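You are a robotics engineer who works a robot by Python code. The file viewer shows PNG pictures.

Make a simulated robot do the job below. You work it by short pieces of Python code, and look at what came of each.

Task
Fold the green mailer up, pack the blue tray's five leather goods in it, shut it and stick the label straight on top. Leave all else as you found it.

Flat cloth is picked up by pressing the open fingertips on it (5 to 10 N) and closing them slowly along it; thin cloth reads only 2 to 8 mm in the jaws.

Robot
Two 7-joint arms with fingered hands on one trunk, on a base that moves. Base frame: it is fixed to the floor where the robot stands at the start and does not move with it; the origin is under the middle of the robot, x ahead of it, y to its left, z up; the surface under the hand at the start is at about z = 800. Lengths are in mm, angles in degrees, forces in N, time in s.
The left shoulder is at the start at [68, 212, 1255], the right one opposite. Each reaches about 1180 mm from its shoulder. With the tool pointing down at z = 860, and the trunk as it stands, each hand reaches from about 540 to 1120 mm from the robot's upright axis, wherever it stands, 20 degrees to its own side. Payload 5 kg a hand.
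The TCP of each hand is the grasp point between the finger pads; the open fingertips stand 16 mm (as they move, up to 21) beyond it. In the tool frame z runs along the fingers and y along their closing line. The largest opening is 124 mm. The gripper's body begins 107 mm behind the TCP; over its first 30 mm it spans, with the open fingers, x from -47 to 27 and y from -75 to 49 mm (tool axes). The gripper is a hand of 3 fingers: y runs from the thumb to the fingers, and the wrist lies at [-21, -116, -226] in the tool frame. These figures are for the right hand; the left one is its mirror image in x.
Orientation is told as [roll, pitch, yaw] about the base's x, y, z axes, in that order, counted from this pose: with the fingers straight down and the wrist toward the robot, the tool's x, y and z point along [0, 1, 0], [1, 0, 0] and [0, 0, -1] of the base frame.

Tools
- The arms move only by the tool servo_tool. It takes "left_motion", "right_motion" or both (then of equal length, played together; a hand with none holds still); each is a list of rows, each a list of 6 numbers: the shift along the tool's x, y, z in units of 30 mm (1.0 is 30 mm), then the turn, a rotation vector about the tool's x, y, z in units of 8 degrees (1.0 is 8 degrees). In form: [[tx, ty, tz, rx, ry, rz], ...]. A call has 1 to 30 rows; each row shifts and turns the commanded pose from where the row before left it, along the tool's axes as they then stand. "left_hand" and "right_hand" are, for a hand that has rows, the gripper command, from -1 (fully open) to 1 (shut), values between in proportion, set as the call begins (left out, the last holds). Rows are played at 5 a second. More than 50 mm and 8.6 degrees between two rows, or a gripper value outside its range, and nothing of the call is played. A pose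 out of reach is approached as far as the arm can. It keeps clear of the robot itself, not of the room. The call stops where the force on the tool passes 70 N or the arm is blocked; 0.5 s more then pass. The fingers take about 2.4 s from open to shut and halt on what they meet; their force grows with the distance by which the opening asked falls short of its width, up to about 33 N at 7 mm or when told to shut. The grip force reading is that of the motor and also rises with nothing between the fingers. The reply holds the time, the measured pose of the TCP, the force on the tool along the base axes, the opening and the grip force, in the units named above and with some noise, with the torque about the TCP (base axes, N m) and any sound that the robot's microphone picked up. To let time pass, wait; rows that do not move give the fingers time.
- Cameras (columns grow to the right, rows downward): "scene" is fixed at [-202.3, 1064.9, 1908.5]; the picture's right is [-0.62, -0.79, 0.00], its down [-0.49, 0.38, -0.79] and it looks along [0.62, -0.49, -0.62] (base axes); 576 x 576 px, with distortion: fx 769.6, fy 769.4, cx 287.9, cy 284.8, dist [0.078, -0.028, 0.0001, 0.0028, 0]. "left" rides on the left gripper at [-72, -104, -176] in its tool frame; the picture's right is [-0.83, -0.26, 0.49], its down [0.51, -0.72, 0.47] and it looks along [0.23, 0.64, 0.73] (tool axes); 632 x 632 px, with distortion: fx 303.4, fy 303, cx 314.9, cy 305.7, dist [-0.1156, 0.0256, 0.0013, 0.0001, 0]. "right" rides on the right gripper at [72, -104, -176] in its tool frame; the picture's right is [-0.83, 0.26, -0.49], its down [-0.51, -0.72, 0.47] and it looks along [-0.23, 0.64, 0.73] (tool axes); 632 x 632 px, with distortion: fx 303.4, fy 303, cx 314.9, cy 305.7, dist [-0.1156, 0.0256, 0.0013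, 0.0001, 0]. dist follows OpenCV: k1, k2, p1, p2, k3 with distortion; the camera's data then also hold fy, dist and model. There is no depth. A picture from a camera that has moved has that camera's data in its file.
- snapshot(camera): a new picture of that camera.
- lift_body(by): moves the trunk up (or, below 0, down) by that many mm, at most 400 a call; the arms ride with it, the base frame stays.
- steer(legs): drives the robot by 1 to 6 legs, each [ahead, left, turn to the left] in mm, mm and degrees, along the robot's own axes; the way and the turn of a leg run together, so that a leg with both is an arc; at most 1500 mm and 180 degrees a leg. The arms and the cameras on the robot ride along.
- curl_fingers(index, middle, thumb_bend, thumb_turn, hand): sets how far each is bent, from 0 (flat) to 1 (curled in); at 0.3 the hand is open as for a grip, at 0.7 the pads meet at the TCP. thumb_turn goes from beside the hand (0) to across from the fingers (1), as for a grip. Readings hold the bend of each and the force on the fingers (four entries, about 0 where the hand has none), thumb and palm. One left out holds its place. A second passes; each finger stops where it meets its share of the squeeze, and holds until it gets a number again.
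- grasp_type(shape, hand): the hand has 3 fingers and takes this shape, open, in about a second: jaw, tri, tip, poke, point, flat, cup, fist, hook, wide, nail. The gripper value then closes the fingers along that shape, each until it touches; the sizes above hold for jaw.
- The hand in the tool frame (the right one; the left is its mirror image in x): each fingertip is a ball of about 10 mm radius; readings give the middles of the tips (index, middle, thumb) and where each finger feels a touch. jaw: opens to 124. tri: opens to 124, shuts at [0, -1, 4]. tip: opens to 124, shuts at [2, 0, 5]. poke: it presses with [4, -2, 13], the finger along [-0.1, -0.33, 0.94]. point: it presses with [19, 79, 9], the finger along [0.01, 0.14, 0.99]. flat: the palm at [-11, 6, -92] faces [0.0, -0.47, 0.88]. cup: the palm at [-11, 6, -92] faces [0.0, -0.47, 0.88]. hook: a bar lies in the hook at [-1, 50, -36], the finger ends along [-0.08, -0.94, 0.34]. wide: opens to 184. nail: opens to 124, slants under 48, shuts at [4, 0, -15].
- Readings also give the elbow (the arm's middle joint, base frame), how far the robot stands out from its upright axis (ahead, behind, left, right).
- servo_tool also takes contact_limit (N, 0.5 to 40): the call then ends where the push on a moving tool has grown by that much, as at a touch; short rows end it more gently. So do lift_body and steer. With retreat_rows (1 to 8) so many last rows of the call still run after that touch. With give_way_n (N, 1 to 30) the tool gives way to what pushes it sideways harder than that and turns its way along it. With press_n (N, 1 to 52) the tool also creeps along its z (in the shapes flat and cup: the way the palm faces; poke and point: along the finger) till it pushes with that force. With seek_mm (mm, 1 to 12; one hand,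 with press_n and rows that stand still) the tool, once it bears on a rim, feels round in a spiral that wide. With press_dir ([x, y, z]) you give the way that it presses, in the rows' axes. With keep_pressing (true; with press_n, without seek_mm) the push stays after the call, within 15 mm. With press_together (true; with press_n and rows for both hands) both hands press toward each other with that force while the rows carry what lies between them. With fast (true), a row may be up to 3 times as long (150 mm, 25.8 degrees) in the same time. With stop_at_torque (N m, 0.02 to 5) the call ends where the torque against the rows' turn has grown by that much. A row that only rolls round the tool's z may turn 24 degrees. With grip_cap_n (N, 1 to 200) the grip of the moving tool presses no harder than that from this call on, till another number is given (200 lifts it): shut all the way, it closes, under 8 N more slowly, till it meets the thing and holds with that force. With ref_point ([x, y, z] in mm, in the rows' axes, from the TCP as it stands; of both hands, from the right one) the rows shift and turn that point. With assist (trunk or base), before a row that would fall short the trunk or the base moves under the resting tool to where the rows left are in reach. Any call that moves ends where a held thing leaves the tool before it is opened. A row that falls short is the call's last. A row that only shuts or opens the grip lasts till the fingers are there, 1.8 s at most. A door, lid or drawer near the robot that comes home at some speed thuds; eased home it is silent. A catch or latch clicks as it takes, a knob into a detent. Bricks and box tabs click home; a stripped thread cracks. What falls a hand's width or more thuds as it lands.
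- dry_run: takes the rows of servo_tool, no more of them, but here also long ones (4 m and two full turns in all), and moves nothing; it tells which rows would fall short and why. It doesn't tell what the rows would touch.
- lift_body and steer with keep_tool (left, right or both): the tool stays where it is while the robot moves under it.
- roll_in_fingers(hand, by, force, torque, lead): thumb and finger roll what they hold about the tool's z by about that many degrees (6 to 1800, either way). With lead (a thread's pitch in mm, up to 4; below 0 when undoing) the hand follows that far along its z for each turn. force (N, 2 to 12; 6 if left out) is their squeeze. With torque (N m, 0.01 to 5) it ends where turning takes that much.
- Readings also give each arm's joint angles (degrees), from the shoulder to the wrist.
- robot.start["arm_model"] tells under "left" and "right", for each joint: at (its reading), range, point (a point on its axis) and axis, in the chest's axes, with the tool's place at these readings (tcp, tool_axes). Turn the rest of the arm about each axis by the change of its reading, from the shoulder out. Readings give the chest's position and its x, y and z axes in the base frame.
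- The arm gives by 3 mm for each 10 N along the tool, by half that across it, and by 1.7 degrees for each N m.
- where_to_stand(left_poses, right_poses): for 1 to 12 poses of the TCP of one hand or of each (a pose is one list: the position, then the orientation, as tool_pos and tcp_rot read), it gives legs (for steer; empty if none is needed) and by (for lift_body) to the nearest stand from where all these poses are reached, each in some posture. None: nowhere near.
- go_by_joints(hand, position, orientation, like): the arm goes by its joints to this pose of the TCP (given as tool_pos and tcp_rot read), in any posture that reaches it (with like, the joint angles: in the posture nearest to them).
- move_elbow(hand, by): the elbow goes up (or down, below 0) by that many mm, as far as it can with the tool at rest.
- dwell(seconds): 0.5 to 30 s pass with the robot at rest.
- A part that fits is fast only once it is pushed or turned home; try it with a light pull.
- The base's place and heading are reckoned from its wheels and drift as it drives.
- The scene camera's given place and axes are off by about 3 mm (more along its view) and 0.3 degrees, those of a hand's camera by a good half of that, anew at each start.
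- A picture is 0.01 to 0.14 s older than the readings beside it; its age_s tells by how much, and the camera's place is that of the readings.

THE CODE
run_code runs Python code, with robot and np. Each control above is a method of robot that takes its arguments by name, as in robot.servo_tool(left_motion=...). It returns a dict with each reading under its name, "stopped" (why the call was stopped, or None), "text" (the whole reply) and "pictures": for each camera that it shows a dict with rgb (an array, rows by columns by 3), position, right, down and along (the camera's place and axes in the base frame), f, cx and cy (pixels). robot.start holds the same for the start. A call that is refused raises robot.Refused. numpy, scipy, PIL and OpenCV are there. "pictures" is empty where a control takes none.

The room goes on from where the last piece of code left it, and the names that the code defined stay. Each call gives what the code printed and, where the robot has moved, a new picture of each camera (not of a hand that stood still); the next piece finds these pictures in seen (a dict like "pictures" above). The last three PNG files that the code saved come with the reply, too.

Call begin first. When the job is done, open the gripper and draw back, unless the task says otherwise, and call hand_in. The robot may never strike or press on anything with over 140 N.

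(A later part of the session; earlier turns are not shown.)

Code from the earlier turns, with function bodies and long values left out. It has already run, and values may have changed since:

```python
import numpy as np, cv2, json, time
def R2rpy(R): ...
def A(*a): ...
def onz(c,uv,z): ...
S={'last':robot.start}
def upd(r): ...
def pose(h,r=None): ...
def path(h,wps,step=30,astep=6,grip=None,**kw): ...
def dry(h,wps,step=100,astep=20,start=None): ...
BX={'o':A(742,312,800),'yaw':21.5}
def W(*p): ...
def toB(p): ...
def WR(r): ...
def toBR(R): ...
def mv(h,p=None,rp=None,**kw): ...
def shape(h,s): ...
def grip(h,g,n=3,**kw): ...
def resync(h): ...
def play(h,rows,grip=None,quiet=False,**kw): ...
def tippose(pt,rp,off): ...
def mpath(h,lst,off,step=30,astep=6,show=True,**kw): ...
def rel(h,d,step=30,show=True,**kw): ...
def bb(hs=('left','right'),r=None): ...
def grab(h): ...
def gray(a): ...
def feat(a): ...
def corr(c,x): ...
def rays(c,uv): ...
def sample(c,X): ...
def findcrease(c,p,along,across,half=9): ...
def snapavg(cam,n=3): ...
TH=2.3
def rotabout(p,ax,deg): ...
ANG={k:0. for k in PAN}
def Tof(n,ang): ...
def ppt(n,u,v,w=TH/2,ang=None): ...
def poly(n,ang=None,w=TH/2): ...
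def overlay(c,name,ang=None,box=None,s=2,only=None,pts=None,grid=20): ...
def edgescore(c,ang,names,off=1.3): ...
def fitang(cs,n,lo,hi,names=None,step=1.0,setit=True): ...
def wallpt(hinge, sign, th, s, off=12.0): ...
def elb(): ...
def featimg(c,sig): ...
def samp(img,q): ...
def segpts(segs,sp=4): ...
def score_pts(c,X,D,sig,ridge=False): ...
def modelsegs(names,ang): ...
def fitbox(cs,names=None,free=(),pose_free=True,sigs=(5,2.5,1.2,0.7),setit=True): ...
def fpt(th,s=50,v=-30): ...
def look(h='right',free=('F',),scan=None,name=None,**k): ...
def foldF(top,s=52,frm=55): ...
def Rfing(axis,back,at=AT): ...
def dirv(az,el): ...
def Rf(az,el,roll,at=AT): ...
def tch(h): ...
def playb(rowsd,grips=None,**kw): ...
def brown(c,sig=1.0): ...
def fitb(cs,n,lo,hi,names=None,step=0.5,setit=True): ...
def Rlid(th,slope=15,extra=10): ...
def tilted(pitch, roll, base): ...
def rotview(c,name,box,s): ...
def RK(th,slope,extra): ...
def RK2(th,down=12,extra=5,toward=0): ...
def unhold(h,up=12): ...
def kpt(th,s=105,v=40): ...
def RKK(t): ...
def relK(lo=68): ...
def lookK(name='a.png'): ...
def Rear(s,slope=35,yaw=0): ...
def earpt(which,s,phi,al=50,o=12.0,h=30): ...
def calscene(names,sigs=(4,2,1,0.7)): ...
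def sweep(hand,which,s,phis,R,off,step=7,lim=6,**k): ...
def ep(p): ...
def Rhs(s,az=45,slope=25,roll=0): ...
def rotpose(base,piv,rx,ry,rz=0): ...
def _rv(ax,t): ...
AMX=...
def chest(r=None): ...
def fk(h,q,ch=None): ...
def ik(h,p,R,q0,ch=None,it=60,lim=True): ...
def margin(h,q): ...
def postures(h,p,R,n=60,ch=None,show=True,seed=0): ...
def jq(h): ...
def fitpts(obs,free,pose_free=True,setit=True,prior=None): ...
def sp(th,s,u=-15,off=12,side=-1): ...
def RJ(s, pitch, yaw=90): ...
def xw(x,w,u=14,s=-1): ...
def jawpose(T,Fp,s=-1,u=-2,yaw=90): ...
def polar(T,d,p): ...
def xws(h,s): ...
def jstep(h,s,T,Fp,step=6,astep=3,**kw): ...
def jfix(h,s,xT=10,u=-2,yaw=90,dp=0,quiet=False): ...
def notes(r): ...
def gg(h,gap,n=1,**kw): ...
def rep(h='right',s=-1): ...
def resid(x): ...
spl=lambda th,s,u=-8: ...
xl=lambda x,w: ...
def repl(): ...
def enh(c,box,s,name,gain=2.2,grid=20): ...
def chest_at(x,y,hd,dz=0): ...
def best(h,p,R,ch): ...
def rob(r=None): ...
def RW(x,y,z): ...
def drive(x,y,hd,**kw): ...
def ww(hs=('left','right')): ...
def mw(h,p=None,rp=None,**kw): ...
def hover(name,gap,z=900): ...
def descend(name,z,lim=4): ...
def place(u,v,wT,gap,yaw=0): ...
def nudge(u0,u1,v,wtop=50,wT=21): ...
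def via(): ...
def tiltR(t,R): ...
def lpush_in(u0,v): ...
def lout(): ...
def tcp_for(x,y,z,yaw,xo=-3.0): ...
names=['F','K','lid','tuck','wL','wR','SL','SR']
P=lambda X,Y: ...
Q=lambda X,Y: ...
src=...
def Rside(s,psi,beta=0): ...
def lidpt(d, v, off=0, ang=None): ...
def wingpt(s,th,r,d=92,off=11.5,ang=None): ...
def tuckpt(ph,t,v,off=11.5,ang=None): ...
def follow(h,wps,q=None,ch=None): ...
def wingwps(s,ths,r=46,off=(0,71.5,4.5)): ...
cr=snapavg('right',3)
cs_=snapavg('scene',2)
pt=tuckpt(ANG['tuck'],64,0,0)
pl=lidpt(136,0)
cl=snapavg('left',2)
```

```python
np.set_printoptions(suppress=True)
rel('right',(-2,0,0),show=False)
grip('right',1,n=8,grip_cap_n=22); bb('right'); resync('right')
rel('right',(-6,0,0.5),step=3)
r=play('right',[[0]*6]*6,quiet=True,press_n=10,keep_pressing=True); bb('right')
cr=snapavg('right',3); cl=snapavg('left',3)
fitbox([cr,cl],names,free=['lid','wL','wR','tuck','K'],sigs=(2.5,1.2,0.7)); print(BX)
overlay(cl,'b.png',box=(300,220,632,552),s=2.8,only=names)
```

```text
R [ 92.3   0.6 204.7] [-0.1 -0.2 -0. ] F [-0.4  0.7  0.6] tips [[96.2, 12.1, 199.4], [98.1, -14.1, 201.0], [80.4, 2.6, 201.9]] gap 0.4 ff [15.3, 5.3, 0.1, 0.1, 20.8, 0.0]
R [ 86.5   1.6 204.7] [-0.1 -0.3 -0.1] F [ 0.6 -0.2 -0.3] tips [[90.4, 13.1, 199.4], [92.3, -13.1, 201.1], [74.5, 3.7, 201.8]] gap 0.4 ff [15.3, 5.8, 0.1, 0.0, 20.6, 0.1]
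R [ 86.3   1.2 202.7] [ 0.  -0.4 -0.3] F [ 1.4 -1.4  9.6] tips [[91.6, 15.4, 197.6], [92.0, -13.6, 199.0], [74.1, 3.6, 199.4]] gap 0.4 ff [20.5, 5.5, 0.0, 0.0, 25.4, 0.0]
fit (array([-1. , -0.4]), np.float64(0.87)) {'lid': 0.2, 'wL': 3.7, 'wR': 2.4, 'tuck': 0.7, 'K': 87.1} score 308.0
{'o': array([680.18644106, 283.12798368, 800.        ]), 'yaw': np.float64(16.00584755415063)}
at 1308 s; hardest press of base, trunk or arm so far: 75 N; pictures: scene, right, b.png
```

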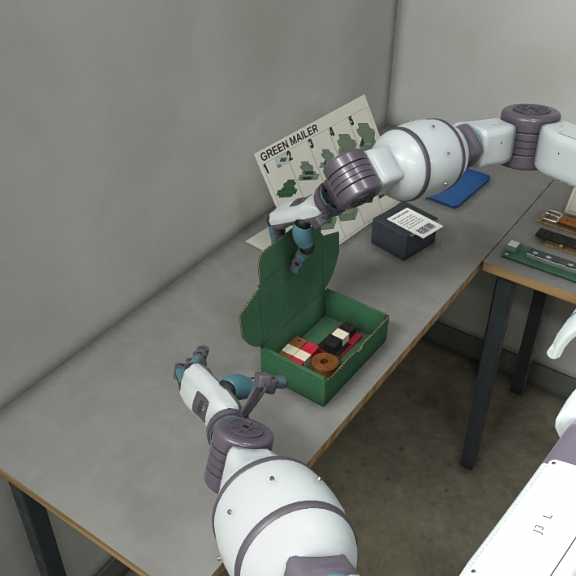

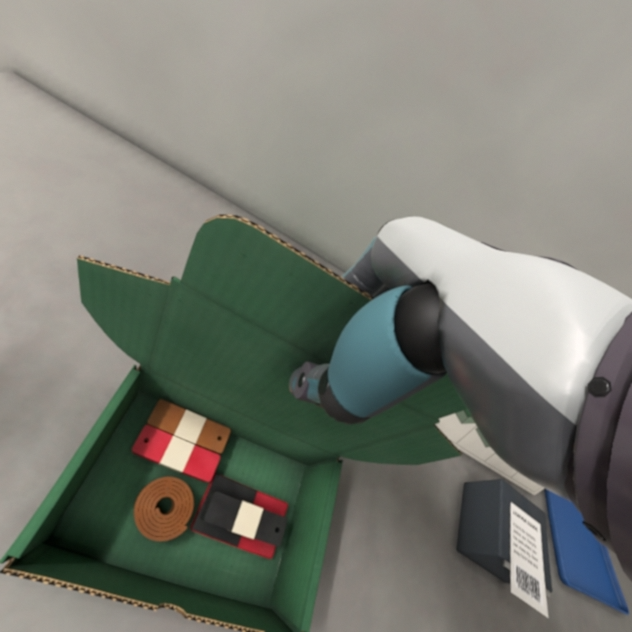

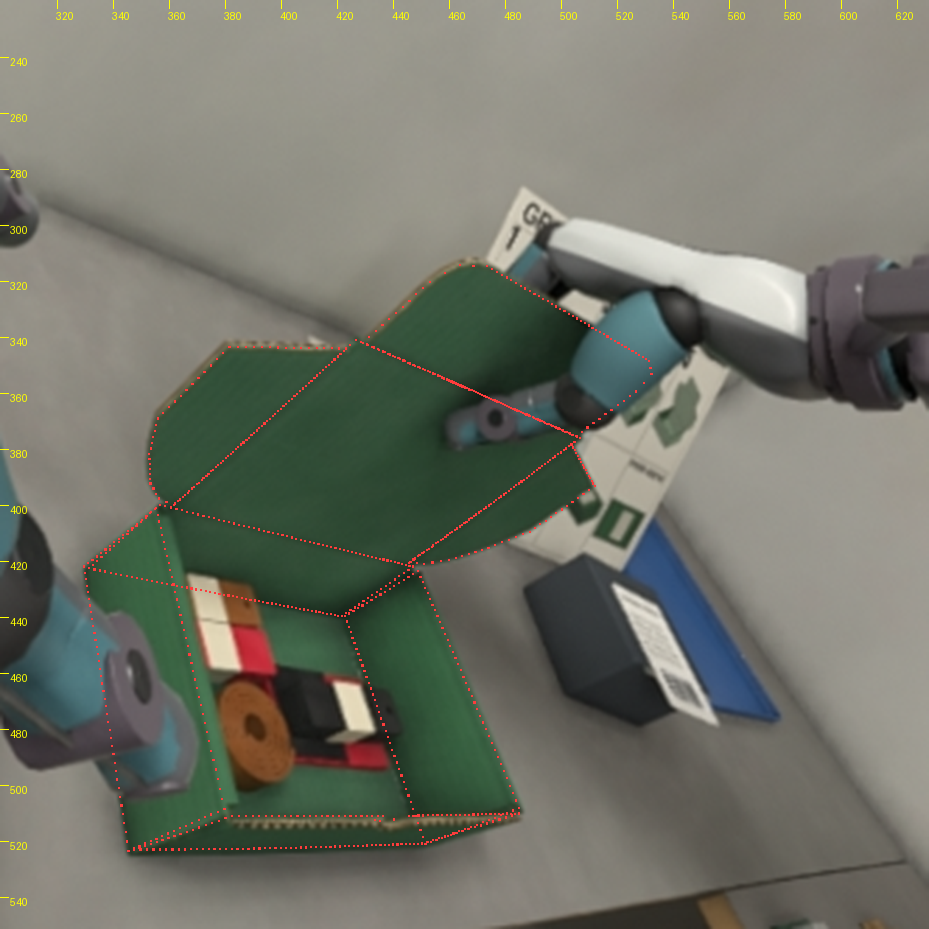

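```python
def fo(h):
    t=np.array(S['last'][h+'_fingertips']); return t[:2].mean(0)
def wp_(s,t,r=46,off=11.5,o=None): 
    return tippose(wingpt(s,t,r,off=off),Rside(s,12+t*0.27,8),fo('left' if s>0 else 'right') if o is None else o)
OL=fo('left'); print(OL)
wps=[tippose((125,235,172),Rside(1,12,8),OL),wp_(1,0,off=26,o=OL)]
dry('left',wps+[wp_(1,t,o=OL) for t in (0,30,60,90,115)],step=60,astep=15)
path('left',wps,step=15,astep=5,quiet=True); bb('left')
for t in (0,15,30,45,60):
    r=path('left',[wp_(1,t,o=OL)],step=4,astep=2,quiet=True); print(t,end=' '); bb('left')
    if r['stopped'] or np.linalg.norm(r['left_ft_force'])>7: break
bb('right'); cr=snapavg('right',2); print(fitb(cr,'wL',0,130),fitang(cr,'wL',0,130)); overlay(cr,'a.png',box=(0,180,400,580),s=2.3,only=names)
```

```text
[ 3.3  71.95  4.15]
10 rows: every row is in reach
left fingertips at the last pose, as now bent (base frame): [[687.0, 385.0, 980.0], [686.0, 387.0, 955.0], [611.0, 264.0, 971.0]]
L [ 37.  139.4 167.6] [-81.9  -0.4  11.7] F [ 0.3 -0.2  0.5] tips [[107.9, 148.9, 176.2], [107.8, 151.7, 151.6], [-33.7, 122.1, 167.1]] gap 118.4 ff [0.1, 0.0, 0.0, 0.0, 0.1, 0.1]
0 L [ 22.7 141.7 169.5] [-81.9  -0.3  11.7] F [1.8 1.1 0.2] tips [[90.9, 149.6, 178.3], [93.4, 154.0, 153.4], [-48.0, 124.4, 169.1]] gap 117.1 ff [1.7, 0.0, 0.1, 0.1, 0.0, 0.0]
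15 L [ 10.2 137.5 168.6] [-82.   -0.2  16. ] F [ 1.3  0.6 -0.1] tips [[79.7, 153.5, 177.1], [79.8, 155.0, 152.4], [-58.9, 114.9, 168.4]] gap 115.7 ff [1.4, 0.1, 0.1, 0.0, 0.0, 0.0]
30 L [ -1.3 131.9 171.7] [-82.2  -0.1  20.1] F [ 2.7  1.2 -0.6] tips [[58.4, 145.4, 178.9], [66.9, 154.3, 155.3], [-68.6, 104.5, 171.6]] gap 116.2 ff [2.5, 0.0, 0.0, 0.1, 0.0, 0.0]
45 L [ -8.5 121.6 171.2] [-82.1  -0.4  24.2] F [ 2.5  1.2 -0.4] tips [[53.2, 141.6, 178.7], [58.0, 148.9, 155.2], [-73.7, 89.4, 170.7]] gap 116.3 ff [3.0, 0.1, 0.0, 0.0, 0.0, 0.1]
60 L [-18.4 109.1 171.6] [-82.    0.   28.1] F [ 2.   1.6 -0.1] tips [[40.1, 132.6, 178.4], [45.9, 140.8, 155.1], [-81.3, 72.5, 171.6]] gap 115.7 ff [2.7, 0.1, 0.0, 0.1, 0.0, 0.1]
R [ 86.4   0.9 193.8] [-0.1 -0.4 -0.8] F [-1.6  0.5  9.5] tips [[91.5, 12.8, 189.5], [92.6, -14.9, 189.8], [75.2, 2.0, 190.1]] gap 0.4 ff [14.1, 8.5, 0.0, 0.0, 25.1, 0.0]
('wL', 69.5, 1.19, -0.04) (101.0, 13.1, 3.5)
at 1322 s; hardest press of base, trunk or arm so far: 75 N; pictures: scene, right, left, a.png
```

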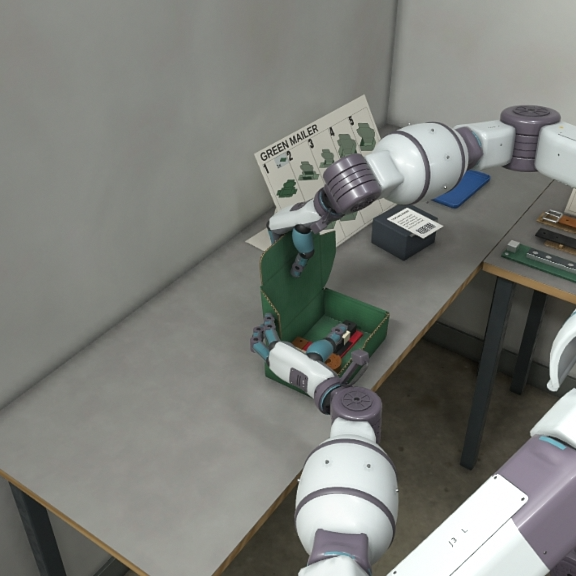

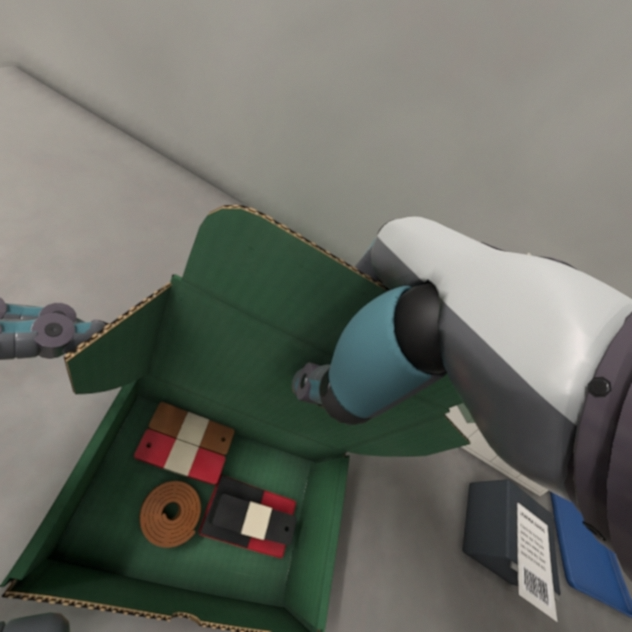

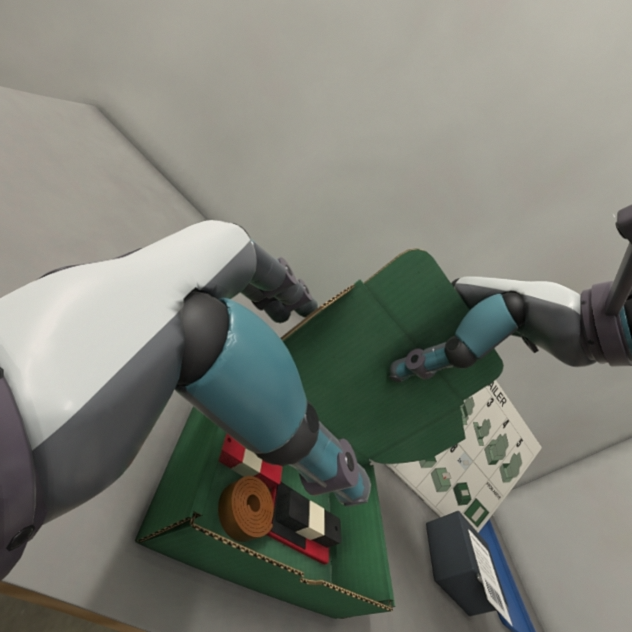

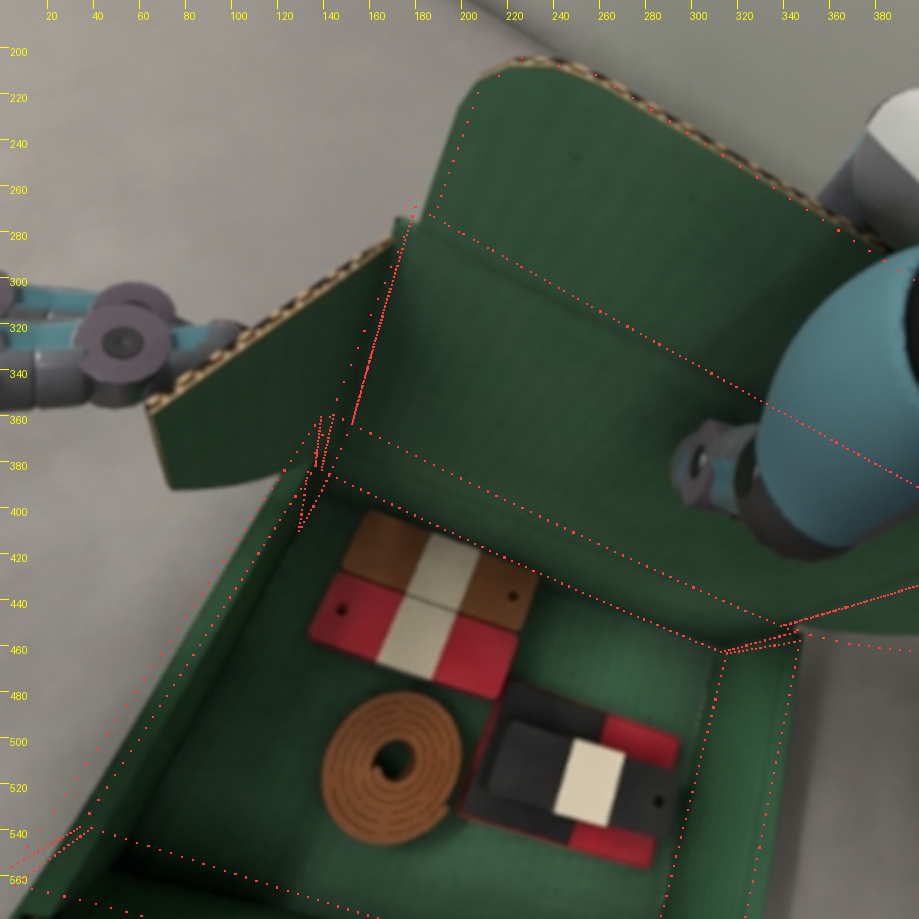

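```python
ANG['wL']=65
cr=snapavg('right',3); cl=snapavg('left',3); cs_=snapavg('scene',3)
fitbox([cr,cl],['F','K','lid','tuck','wR','SL','SR'],free=['lid','wR','tuck'],sigs=(5,2.5,1.2,0.7)); print(BX); print(fitb(cr,'wL',30,100))
overlay(cr,'a.png',box=(0,180,500,632),s=2,only=names); overlay(cl,'b.png',box=(120,220,560,632),s=2.2,only=names); upd(robot.dwell(seconds=0.5)); bb()
```

```text
fit (array([-3. , -4.3]), np.float64(3.2)) {'lid': -1.6, 'wR': 1.7, 'tuck': 1.0} score 224.1
{'o': array([678.48065479, 278.20688295, 800.        ]), 'yaw': np.float64(19.205116963075763)}
('wL', 65.0, 1.74, -0.03)
L [ -9.4 113.6 171.8] [-82.3  -0.1  24.7] F [0.1 1.  0.1] tips [[50.0, 132.8, 179.4], [56.7, 141.4, 155.5], [-74.4, 80.9, 171.7]] gap 115.6 ff [1.2, 0.0, 0.1, 0.1, 0.0, 0.1]
R [ 90.3  -0.8 194. ] [-0.1 -0.4 -4.1] F [-0.4  1.1  9.7] tips [[96.1, 10.9, 189.7], [95.6, -16.9, 190.0], [79.2, 1.0, 190.3]] gap 0.4 ff [14.7, 8.8, 0.0, 0.0, 24.2, 0.0]
at 1328 s; hardest press of base, trunk or arm so far: 75 N; pictures: scene, a.png, b.png
```

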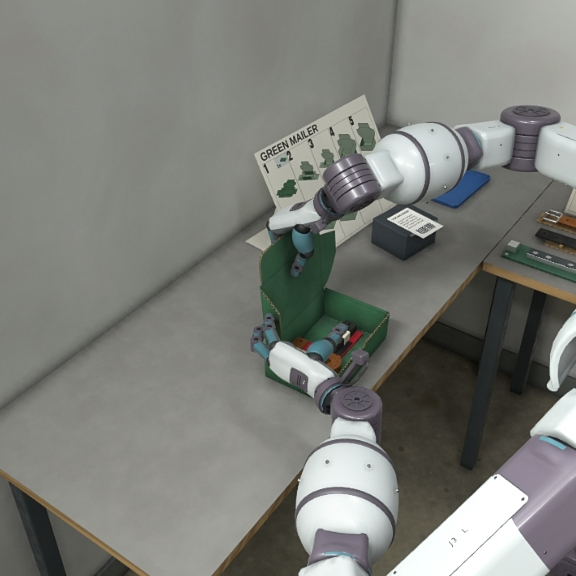

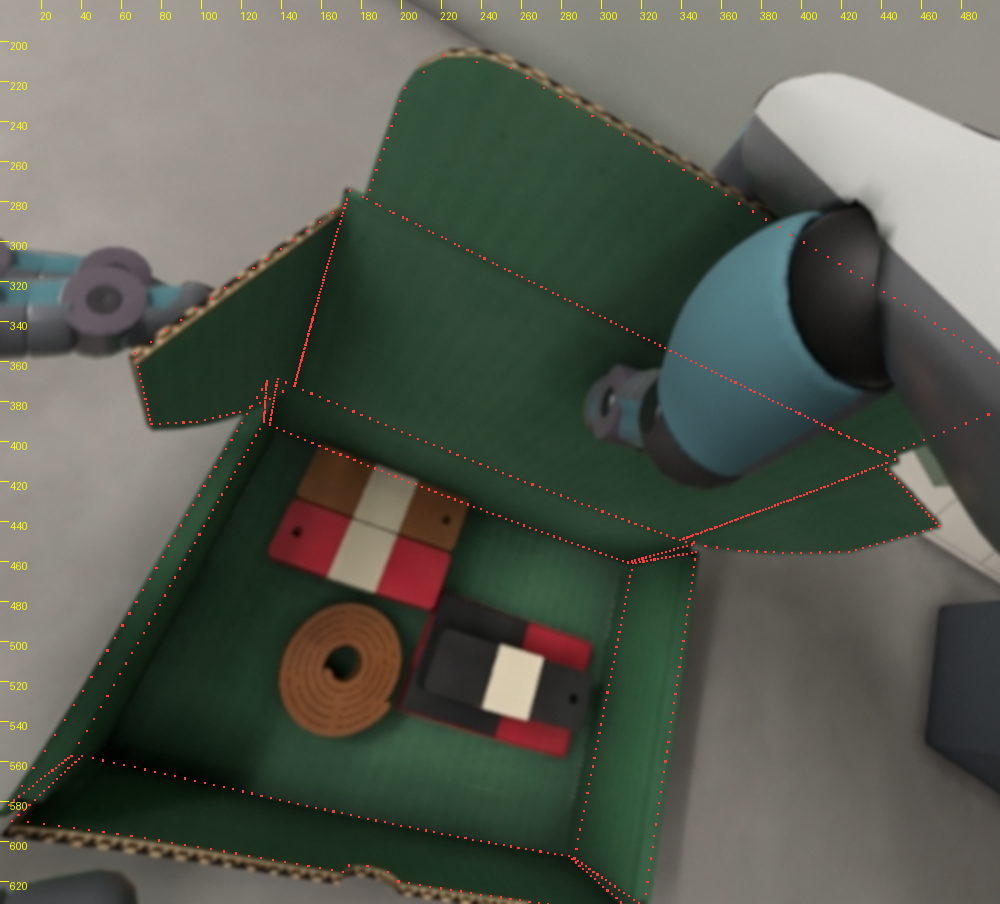

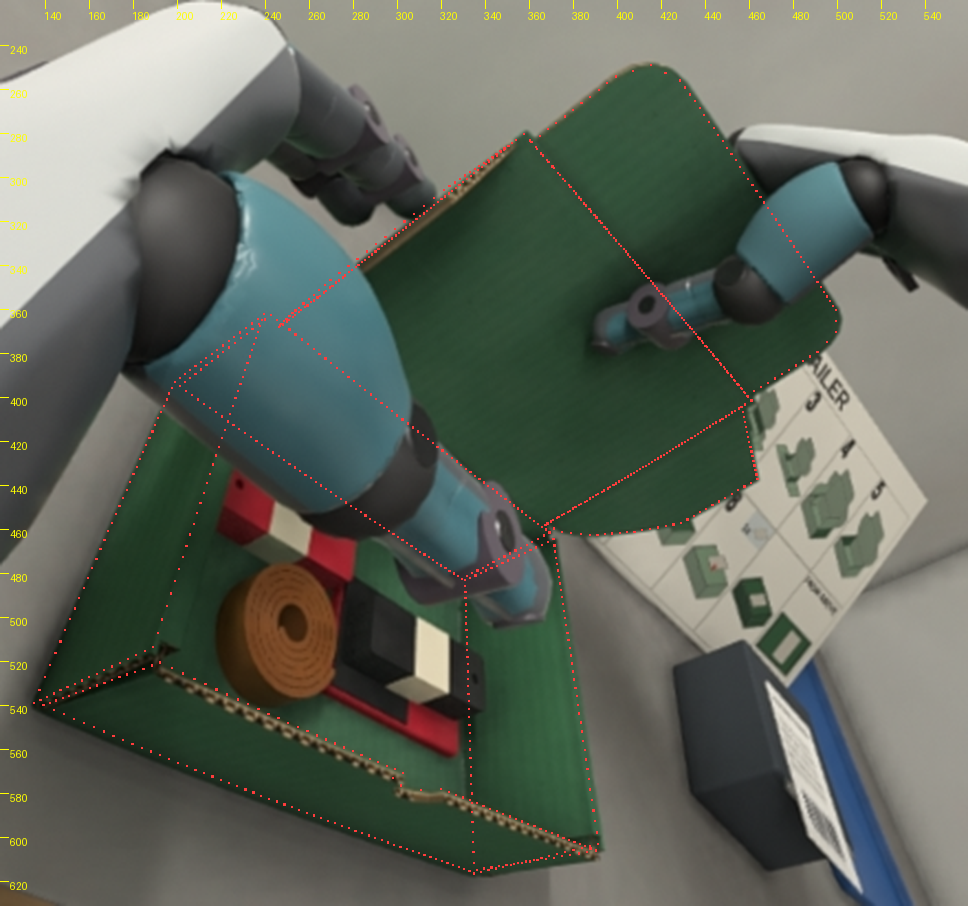

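```python
for t in (75,90,105,118):
    r=path('left',[wp_(1,t,o=OL)],step=4,astep=2,quiet=True); print(t,end=' '); bb('left')
    if r['stopped'] or np.linalg.norm(r['left_ft_force'])>7: break
bb('right'); cr=snapavg('right',2); cl=snapavg('left',2)
fitbox([cr,cl],['F','K','lid','tuck','wR','SL','SR'],free=['lid','wR','tuck'],sigs=(5,2.5,1.2,0.7)); print(BX)
print(fitb(cr,'wL',80,140)); overlay(cr,'a.png',box=(0,180,500,632),s=2,only=names)
```

```text
75 L [-20.3  95.4 172.3] [-82.3  -0.1  32.4] F [ 0.5  2.5 -0.1] tips [[41.0, 128.5, 180.2], [41.5, 131.8, 156.0], [-80.3, 54.2, 172.2]] gap 117.6 ff [1.6, 0.0, 0.1, 0.0, 0.0, 0.0]
90 L [-21.1  79.  173.1] [-82.1  -0.3  36.3] F [ 0.9  2.2 -0.7] tips [[39.3, 117.0, 181.3], [38.2, 119.6, 157.0], [-78.1, 33.9, 172.8]] gap 117.6 ff [1.8, 0.0, 0.0, 0.0, 0.1, 0.0]
105 L [-20.5  63.6 171.6] [-82.3  -0.1  40.7] F [ 0.3  1.6 -1.2] tips [[37.4, 107.8, 180.0], [35.5, 108.5, 155.3], [-73.9, 14.2, 171.5]] gap 118.6 ff [1.2, 0.4, 0.0, 0.0, 0.0, 0.0]
118 L [-16.7  48.3 171. ] [-82.3  -0.2  44.2] F [-0.6  1.7  0.6] tips [[38.1, 95.0, 178.9], [37.8, 97.4, 155.7], [-67.0, -4.3, 170.8]] gap 119.0 ff [0.7, 1.4, 0.0, 0.0, 0.1, 0.0]
R [ 89.7  -0.  194.9] [-0.  -0.3 -4. ] F [1.1 0.9 9.5] tips [[96.2, 7.6, 189.8], [97.0, -15.0, 190.8], [78.6, 1.2, 192.5]] gap 0.4 ff [14.2, 9.6, 0.0, 0.0, 23.3, 0.0]
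fit (array([0.5, 0.2]), np.float64(0.1)) {'lid': -1.4, 'wR': 2.6, 'tuck': 1.4} score 185.8
{'o': array([678.90954196, 278.61979052, 800.        ]), 'yaw': np.float64(19.30788964301624)}
('wL', 116.5, 1.92, -0.02)
at 1335 s; hardest press of base, trunk or arm so far: 75 N; pictures: scene, left, a.png
```

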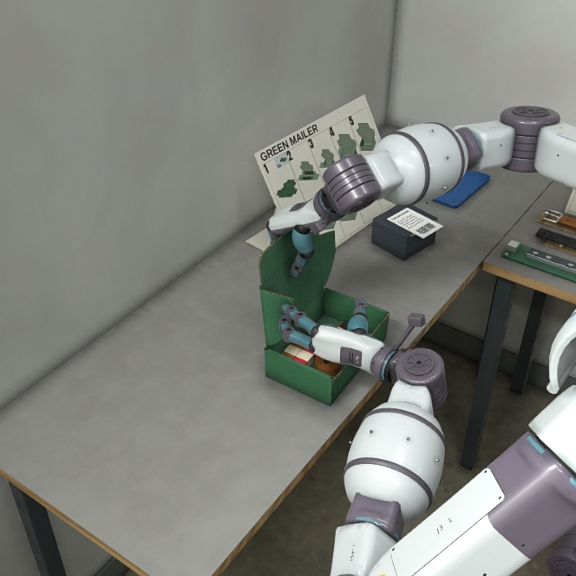

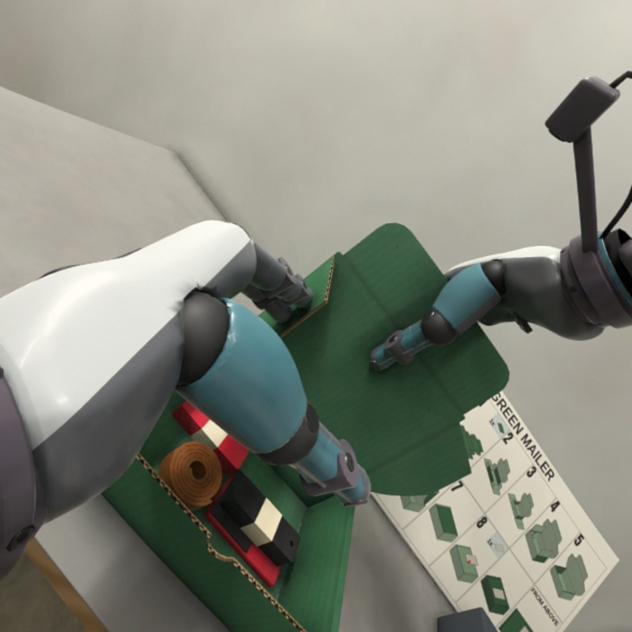

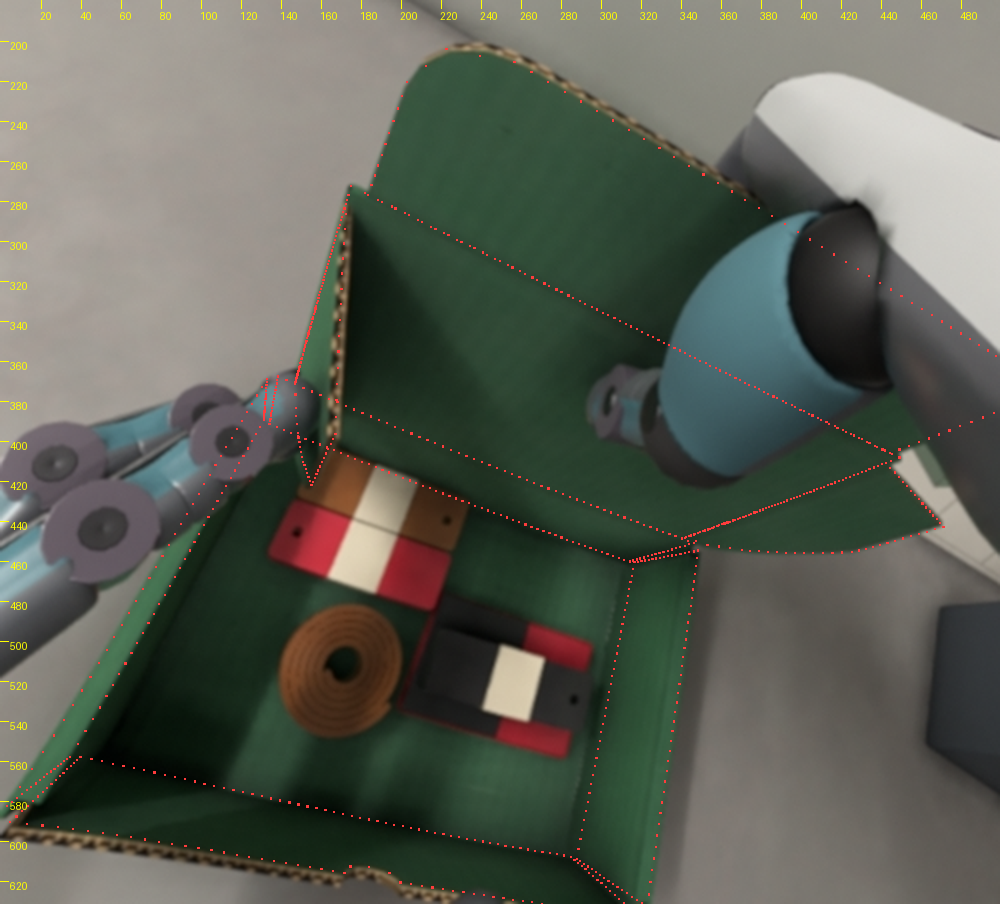

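```python
r=path('left',[wp_(1,t,o=OL) for t in (100,85,70,55)],step=6,astep=3,quiet=True); bb('left')
cr=snapavg('right',2); print(fitb(cr,'wL',50,120)); overlay(cr,'a.png',box=(0,180,500,632),s=2,only=names)
```

```text
L [-13.6 111.6 170.6] [-82.   -0.3  26.8] F [-0.8  0.3 -0.2] tips [[51.1, 138.2, 180.0], [50.7, 141.9, 153.9], [-77.3, 76.5, 170.3]] gap 117.3 ff [0.1, 0.0, 0.0, 0.0, 0.1, 0.0]
('wL', 76.5, 2.37, 0.06)
at 1339 s; hardest press of base, trunk or arm so far: 75 N; pictures: scene, left, a.png
```

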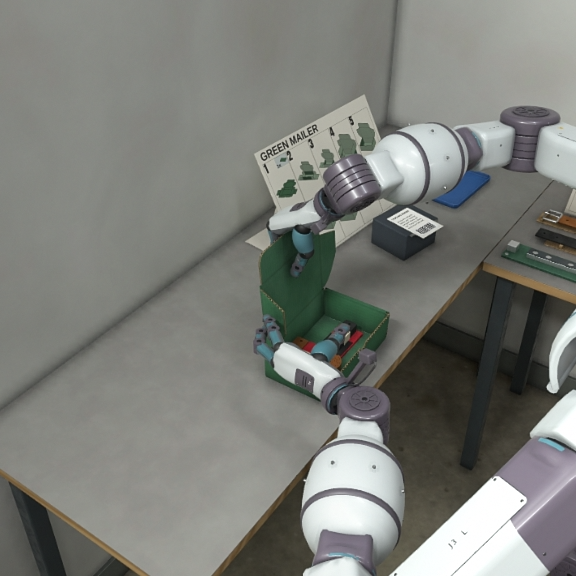

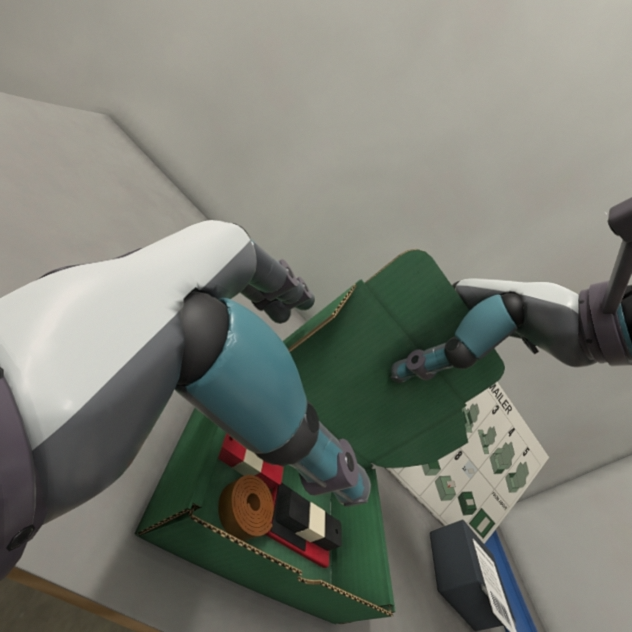

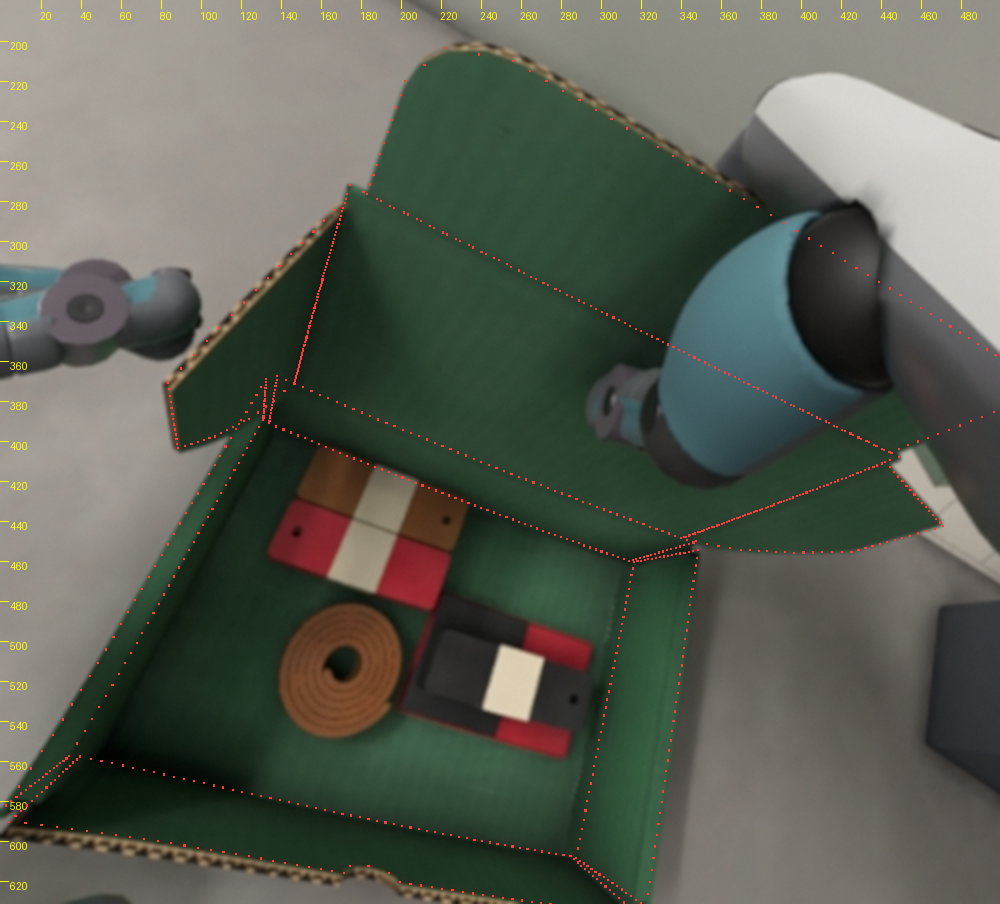

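```python
elb(); ww()
r=path('left',[tippose((30,240,185),Rside(1,25,12),OL),tippose((20,290,290),Rside(1,20,50),OL)],step=25,astep=6,quiet=True); bb('left')
resync('right'); rel('right',(0,0,1.5),show=False)
gg('right',52,n=6); bb('right'); resync('right')
mv('right',(95,0,325),(0,0,0),step=15)
path('right',[(W(20,-130,340),WR((0,0,0))),tippose((20,-290,290),Rside(-1,20,50),(-3.3,72,4.2))],step=25,astep=6,quiet=True,grip=-1); bb('right'); ww('right')
path('left',[(W(-30,180,330),WR((0,0,0))),(W(30,30,340),WR((0,0,0)))],step=25,astep=6,quiet=True,grip=1-52/62); bb('left'); ww('left')
cr=snapavg('right',3); cl=snapavg('left',3)
fitbox([cr,cl],names,free=['lid','wL','wR','tuck'],sigs=(2.5,1.2,0.7)); print(BX)
overlay(cr,'a.png',s=1.5,only=names); overlay(cl,'b.png',s=1.5,only=names)
```

```text
elbows [-413.  656.  241.] [-208. -419.  379.]
L [629.2, 379.5, 970.6] [-82.0, -0.3, 46.1] F [-0.8, 0.0, -0.2] gap 117.3 ff [0.1, 0.0, 0.1] elbow [72.3, 761.6, 1041.5] j [55, 62, -62, 131, 146, 41, -4]
R [763.3, 307.4, 994.9] [0.0, -0.3, 15.2] F [0.6, 1.7, 9.9] gap 0.4 ff [12.5, 9.8, 22.4] elbow [620.8, -185.4, 1179.5] j [105, 32, -81, 108, 46, -86, 74]
  (resync left 78.2 25.5 )
L [-41.9 230.2 225.8] [-65.3  -0.8  23. ] F [ 0.2 -0.1  0.1] tips [[25.2, 250.2, 233.9], [24.0, 260.5, 209.6], [-107.8, 199.4, 224.1]] gap 117.3 ff [0.0, 0.0, 0.0, 0.0, 0.0, 0.0]
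  NOTE: left hand out of reach, approached as far as the arm can: row 8 (row 8: joint 3, 5 at its end (1 is at the shoulder); short by 11.0 mm and 3.0 degrees)
R [ 89.   -1.4 193.9] [-0.1 -0.3 -4.2] F [-0.4 -0.1  0.4] tips [[126.1, 3.4, 189.1], [124.3, -18.5, 188.6], [52.0, 1.3, 190.1]] gap 52.3 ff [0.0, 0.0, 0.1, 0.1, 0.0, 0.0]
R [ 95.4  -0.5 322.9] [ 0.2  0.2 -0.1] F [ 0.3  0.1 -0.2] tips [[132.0, 7.1, 317.8], [131.7, -14.9, 317.2], [58.3, -0.4, 319.4]] gap 52.3 ff [0.1, 0.0, 0.0, 0.0, 0.1, 0.0]
R [ -45.8 -265.6  292.2] [ 39.8   0.2 -20. ] F [-0.2 -0.6  0.3] tips [[22.9, -280.7, 294.9], [18.6, -298.5, 278.6], [-112.2, -239.8, 290.5]] gap 117.9 ff [0.0, 0.0, 0.0, 0.1, 0.0, 0.1]
R [723.5, 12.8, 1092.2] [39.8, 0.2, -0.7] F [0.0, -0.6, 0.3] gap 117.9 ff [0.0, 0.0, 0.0] elbow [362.0, -513.6, 1234.6] j [88, 84, -62, 130, 65, -44, 85]
  (resync left 239.4 67.9 )
L [-40.3 228.5 226.1] [-64.6  -1.2  22.9] F [ 0.2  0.3 -0.3] tips [[-2.7, 236.4, 232.3], [-7.6, 245.3, 210.3], [-74.4, 210.6, 224.0]] gap 57.8 ff [0.0, 0.1, 0.0, 0.0, 0.1, 0.1]
  NOTE: left hand out of reach, approached as far as the arm can: row 1 (row 1: joint 3, 5 at its end (1 is at the shoulder); short by 9.0 mm and 5.0 degrees)
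L [565.3, 480.9, 1026.1] [-64.6, -1.2, 42.2] F [0.1, 0.4, -0.3] gap 57.8 ff [0.0, 0.1, 0.1] elbow [8.4, 810.6, 1267.3] j [142, 83, -144, 138, 164, 32, -8]
  NOTE: left hand out of reach, approached as far as the arm can: row 1 (row 1: joint 3, 5 at its end (1 is at the shoulder); short by 9.0 mm and 5.0 degrees)
fit (array([-0.6, -0.2]), np.float64(0.15)) {'lid': -1.6, 'wL': 75.7, 'wR': 4.5, 'tuck': 1.1} score 346.4
{'o': array([678.39397374, 278.20365369, 800.        ]), 'yaw': np.float64(19.459589800856648)}
at 1357 s; hardest press of base, trunk or arm so far: 75 N; pictures: scene, right, left, a.png, b.png
```

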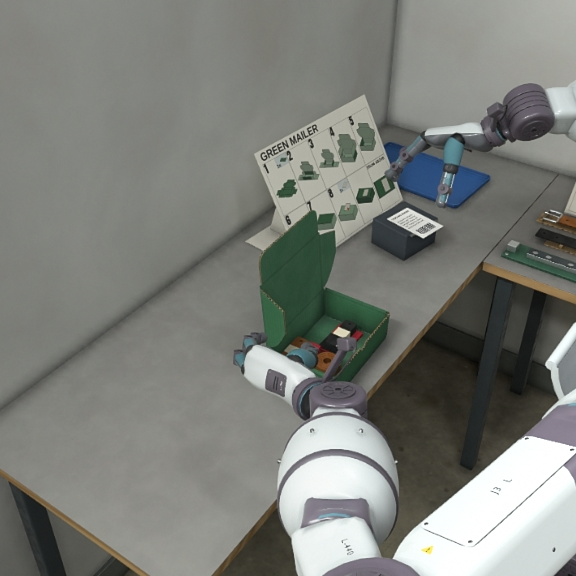

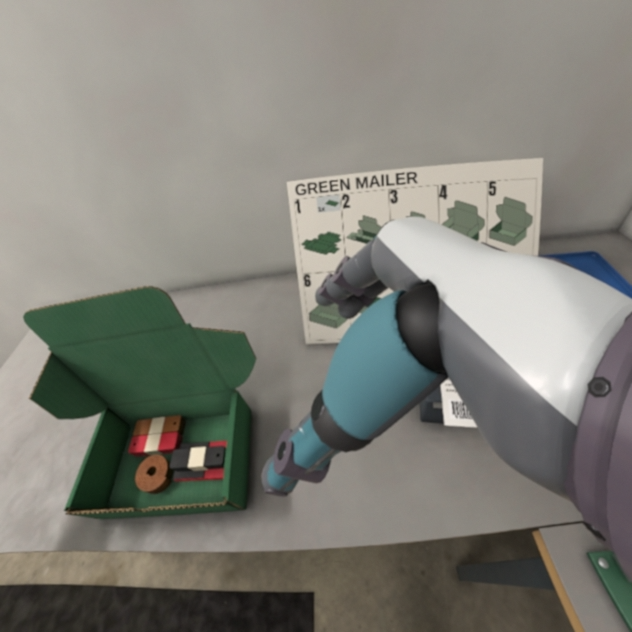

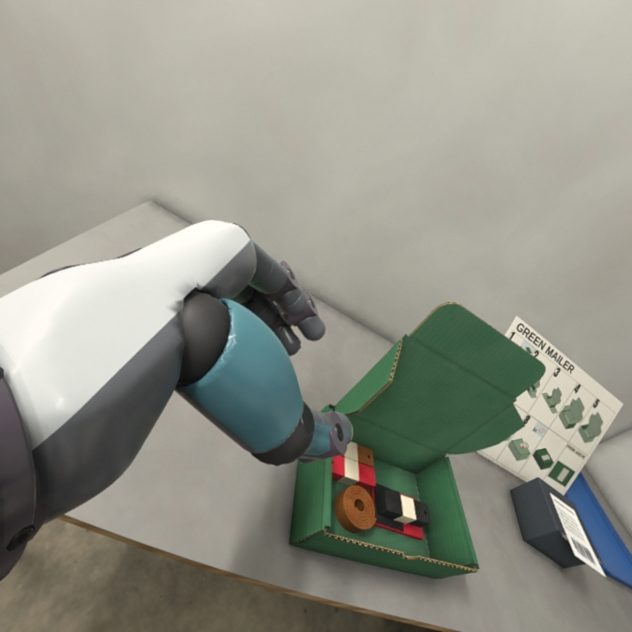

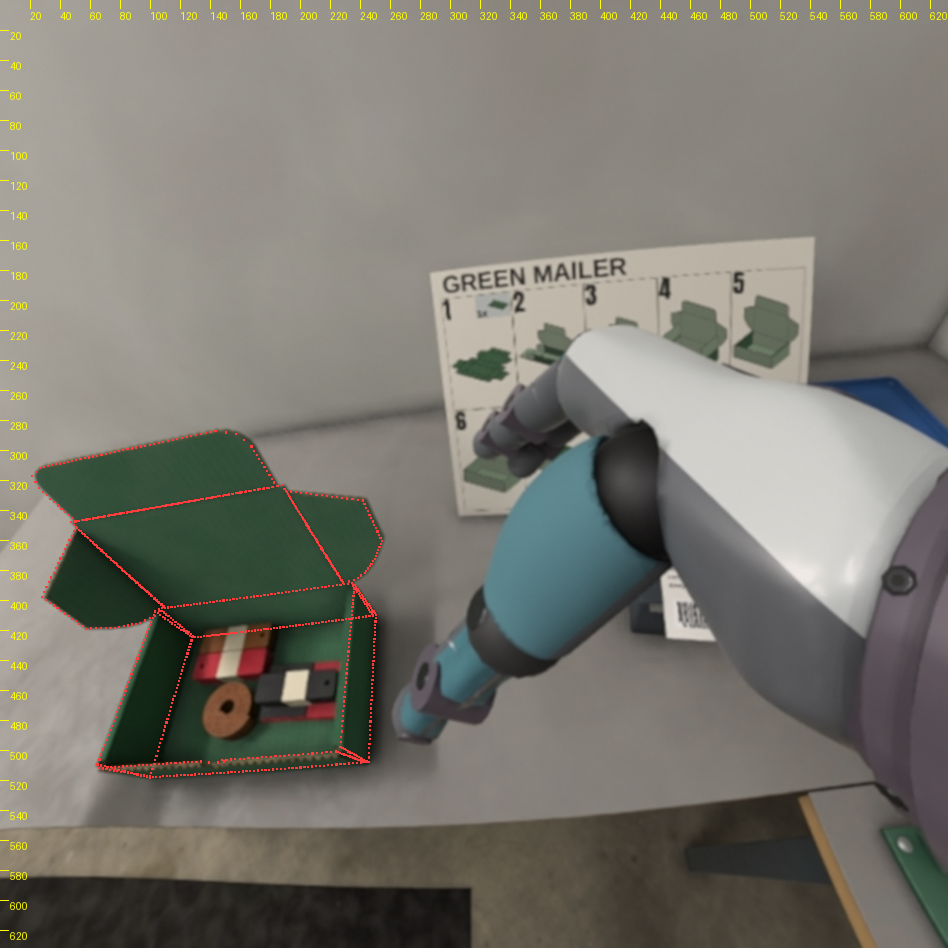

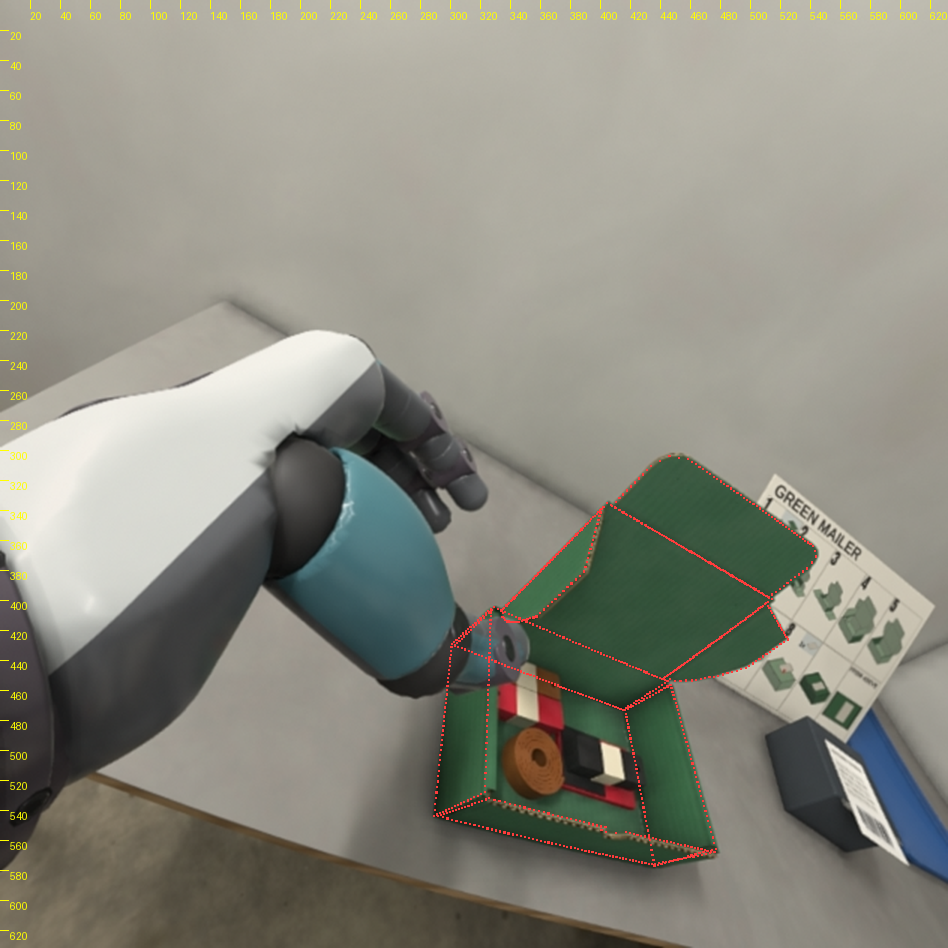

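```python
src='''
def jsim(h,q1,n=8):
    q0=jq(h)
    for a in np.linspace(0,1,n+1):
        p,R,P,Z=fk(h,q0+(q1-q0)*a); print('  %.2f'%a,toB(p).round(),toBR(R).round(),'wrist',toB(P[5]).round(),'elbow',toB(P[3]).round())
def gbj(h,p,R,q):
    r=upd(robot.go_by_joints(hand=h,position=[float(x) for x in p],orientation=[float(x) for x in R2rpy(R)],like=[float(x) for x in q])); resync(h); ww(h); return r
'''
open('h21.py','w').write(src); exec(src)
pT,RT=W(-50,300,330),WR((0,0,0))
qT,ok=ik('left',pT,RT,A(100,100,-75,125,100,-50,0)); print(ok,qT.round()); jsim('left',qT)
follow('left',[(W(30,30,340),RT),(W(95,0,325),RT),(W(92,0,206),RT)],qT)
```

```text
True [105.  73. -64. 134.  66. -87.  62.]
  0.00 [-40. 229. 226.] [-65.  -1.  23.] wrist [-231.  380.  301.] elbow [-456.  724.  467.]
  0.12 [-68. 165. 284.] [-70.  -6.   6.] wrist [-212.  370.  330.] elbow [-444.  721.  469.]
  0.25 [-110.  124.  313.] [-68.  -9. -10.] wrist [-196.  359.  361.] elbow [-432.  717.  470.]
  0.38 [-149.  107.  316.] [-60.  -8. -24.] wrist [-183.  348.  393.] elbow [-421.  713.  470.]
  0.50 [-169.  115.  302.] [-49.  -4. -33.] wrist [-173.  337.  425.] elbow [-410.  709.  468.]
  0.62 [-163.  142.  285.] [-37.   2. -35.] wrist [-167.  329.  458.] elbow [-400.  706.  464.]
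  0.75 [-134.  185.  280.] [-23.   7. -29.] wrist [-163.  323.  491.] elbow [-391.  702.  459.]
  0.88 [-92. 238. 294.] [-10.   6. -16.] wrist [-163.  320.  524.] elbow [-383.  699.  452.]
  1.00 [-50. 300. 330.] [-0. -0. -0.] wrist [-166.  321.  556.] elbow [-376.  695.  444.]
   [ 30.  30. 340.] True [110, 34, -70, 117, 56, -102, 77] m 13 elbow [-146.  470.  433.] wrist [-86.  52. 566.]
   [ 95.  -0. 325.] True [110, 30, -72, 106, 53, -97, 72] m 18 elbow [-130.  433.  428.] wrist [-21.  21. 551.]
   [ 92.  -0. 206.] True [102, 31, -77, 107, 45, -91, 76] m 24 elbow [-143.  444.  368.] wrist [-24.  22. 432.]
at 1357 s; hardest press of base, trunk or arm so far: 75 N; pictures: none, as the robot has not moved
```

```python
gbj('left',pT,RT,qT)
pt=tuckpt(ANG['tuck'],64,0,0); pl=lidpt(136,0); print(pt.round(1),pl.round(1))
r=path('left',[(W(0,120,340),RT),(W(pt[0],-15,335),RT),(W(pt[0],-15,315),RT)],step=25,quiet=True,grip=1-52/62); bb('left')
p_,_=pose('left')
if np.linalg.norm(toB(p_)-A(pt[0],-15,315))<6:
    r=mv('left',(pl[0],-15,pl[2]+1),(0,0,0),step=5,contact_limit=2.0)
cr=snapavg('right',2); overlay(cr,'a.png',box=(0,200,330,530),s=2.8,only=['lid','tuck'])
```

```text
L [531.6, 544.2, 1130.5] [0.1, 0.0, 19.4] F [0.2, 0.0, -1.2] gap 51.7 ff [0.0, 0.0, 0.0] elbow [93.6, 806.9, 1242.7] j [105, 73, -63, 134, 67, -88, 62]
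[ 94.7   0.  282.6] [ 89.9   0.  207.3]
L [ 94.9 -15.5 314.6] [-0.2  0.   0. ] F [-0.1 -1.   0.7] tips [[130.5, -23.8, 308.9], [129.5, 1.0, 309.5], [57.6, -15.4, 311.1]] gap 51.7 ff [0.0, 0.0, 0.0, 0.0, 0.0, 0.0]
L [ 89.3 -14.4 209.9] [-0.1  0.   0. ] F [-0.3  0.4 -0.2] tips [[124.9, -22.7, 204.2], [123.9, 2.1, 204.9], [52.0, -14.3, 206.4]] gap 51.7 ff [0.0, 0.0, 0.1, 0.1, 0.1, 0.0]
at 1370 s; hardest press of base, trunk or arm so far: 75 N; pictures: scene, left, a.png
```

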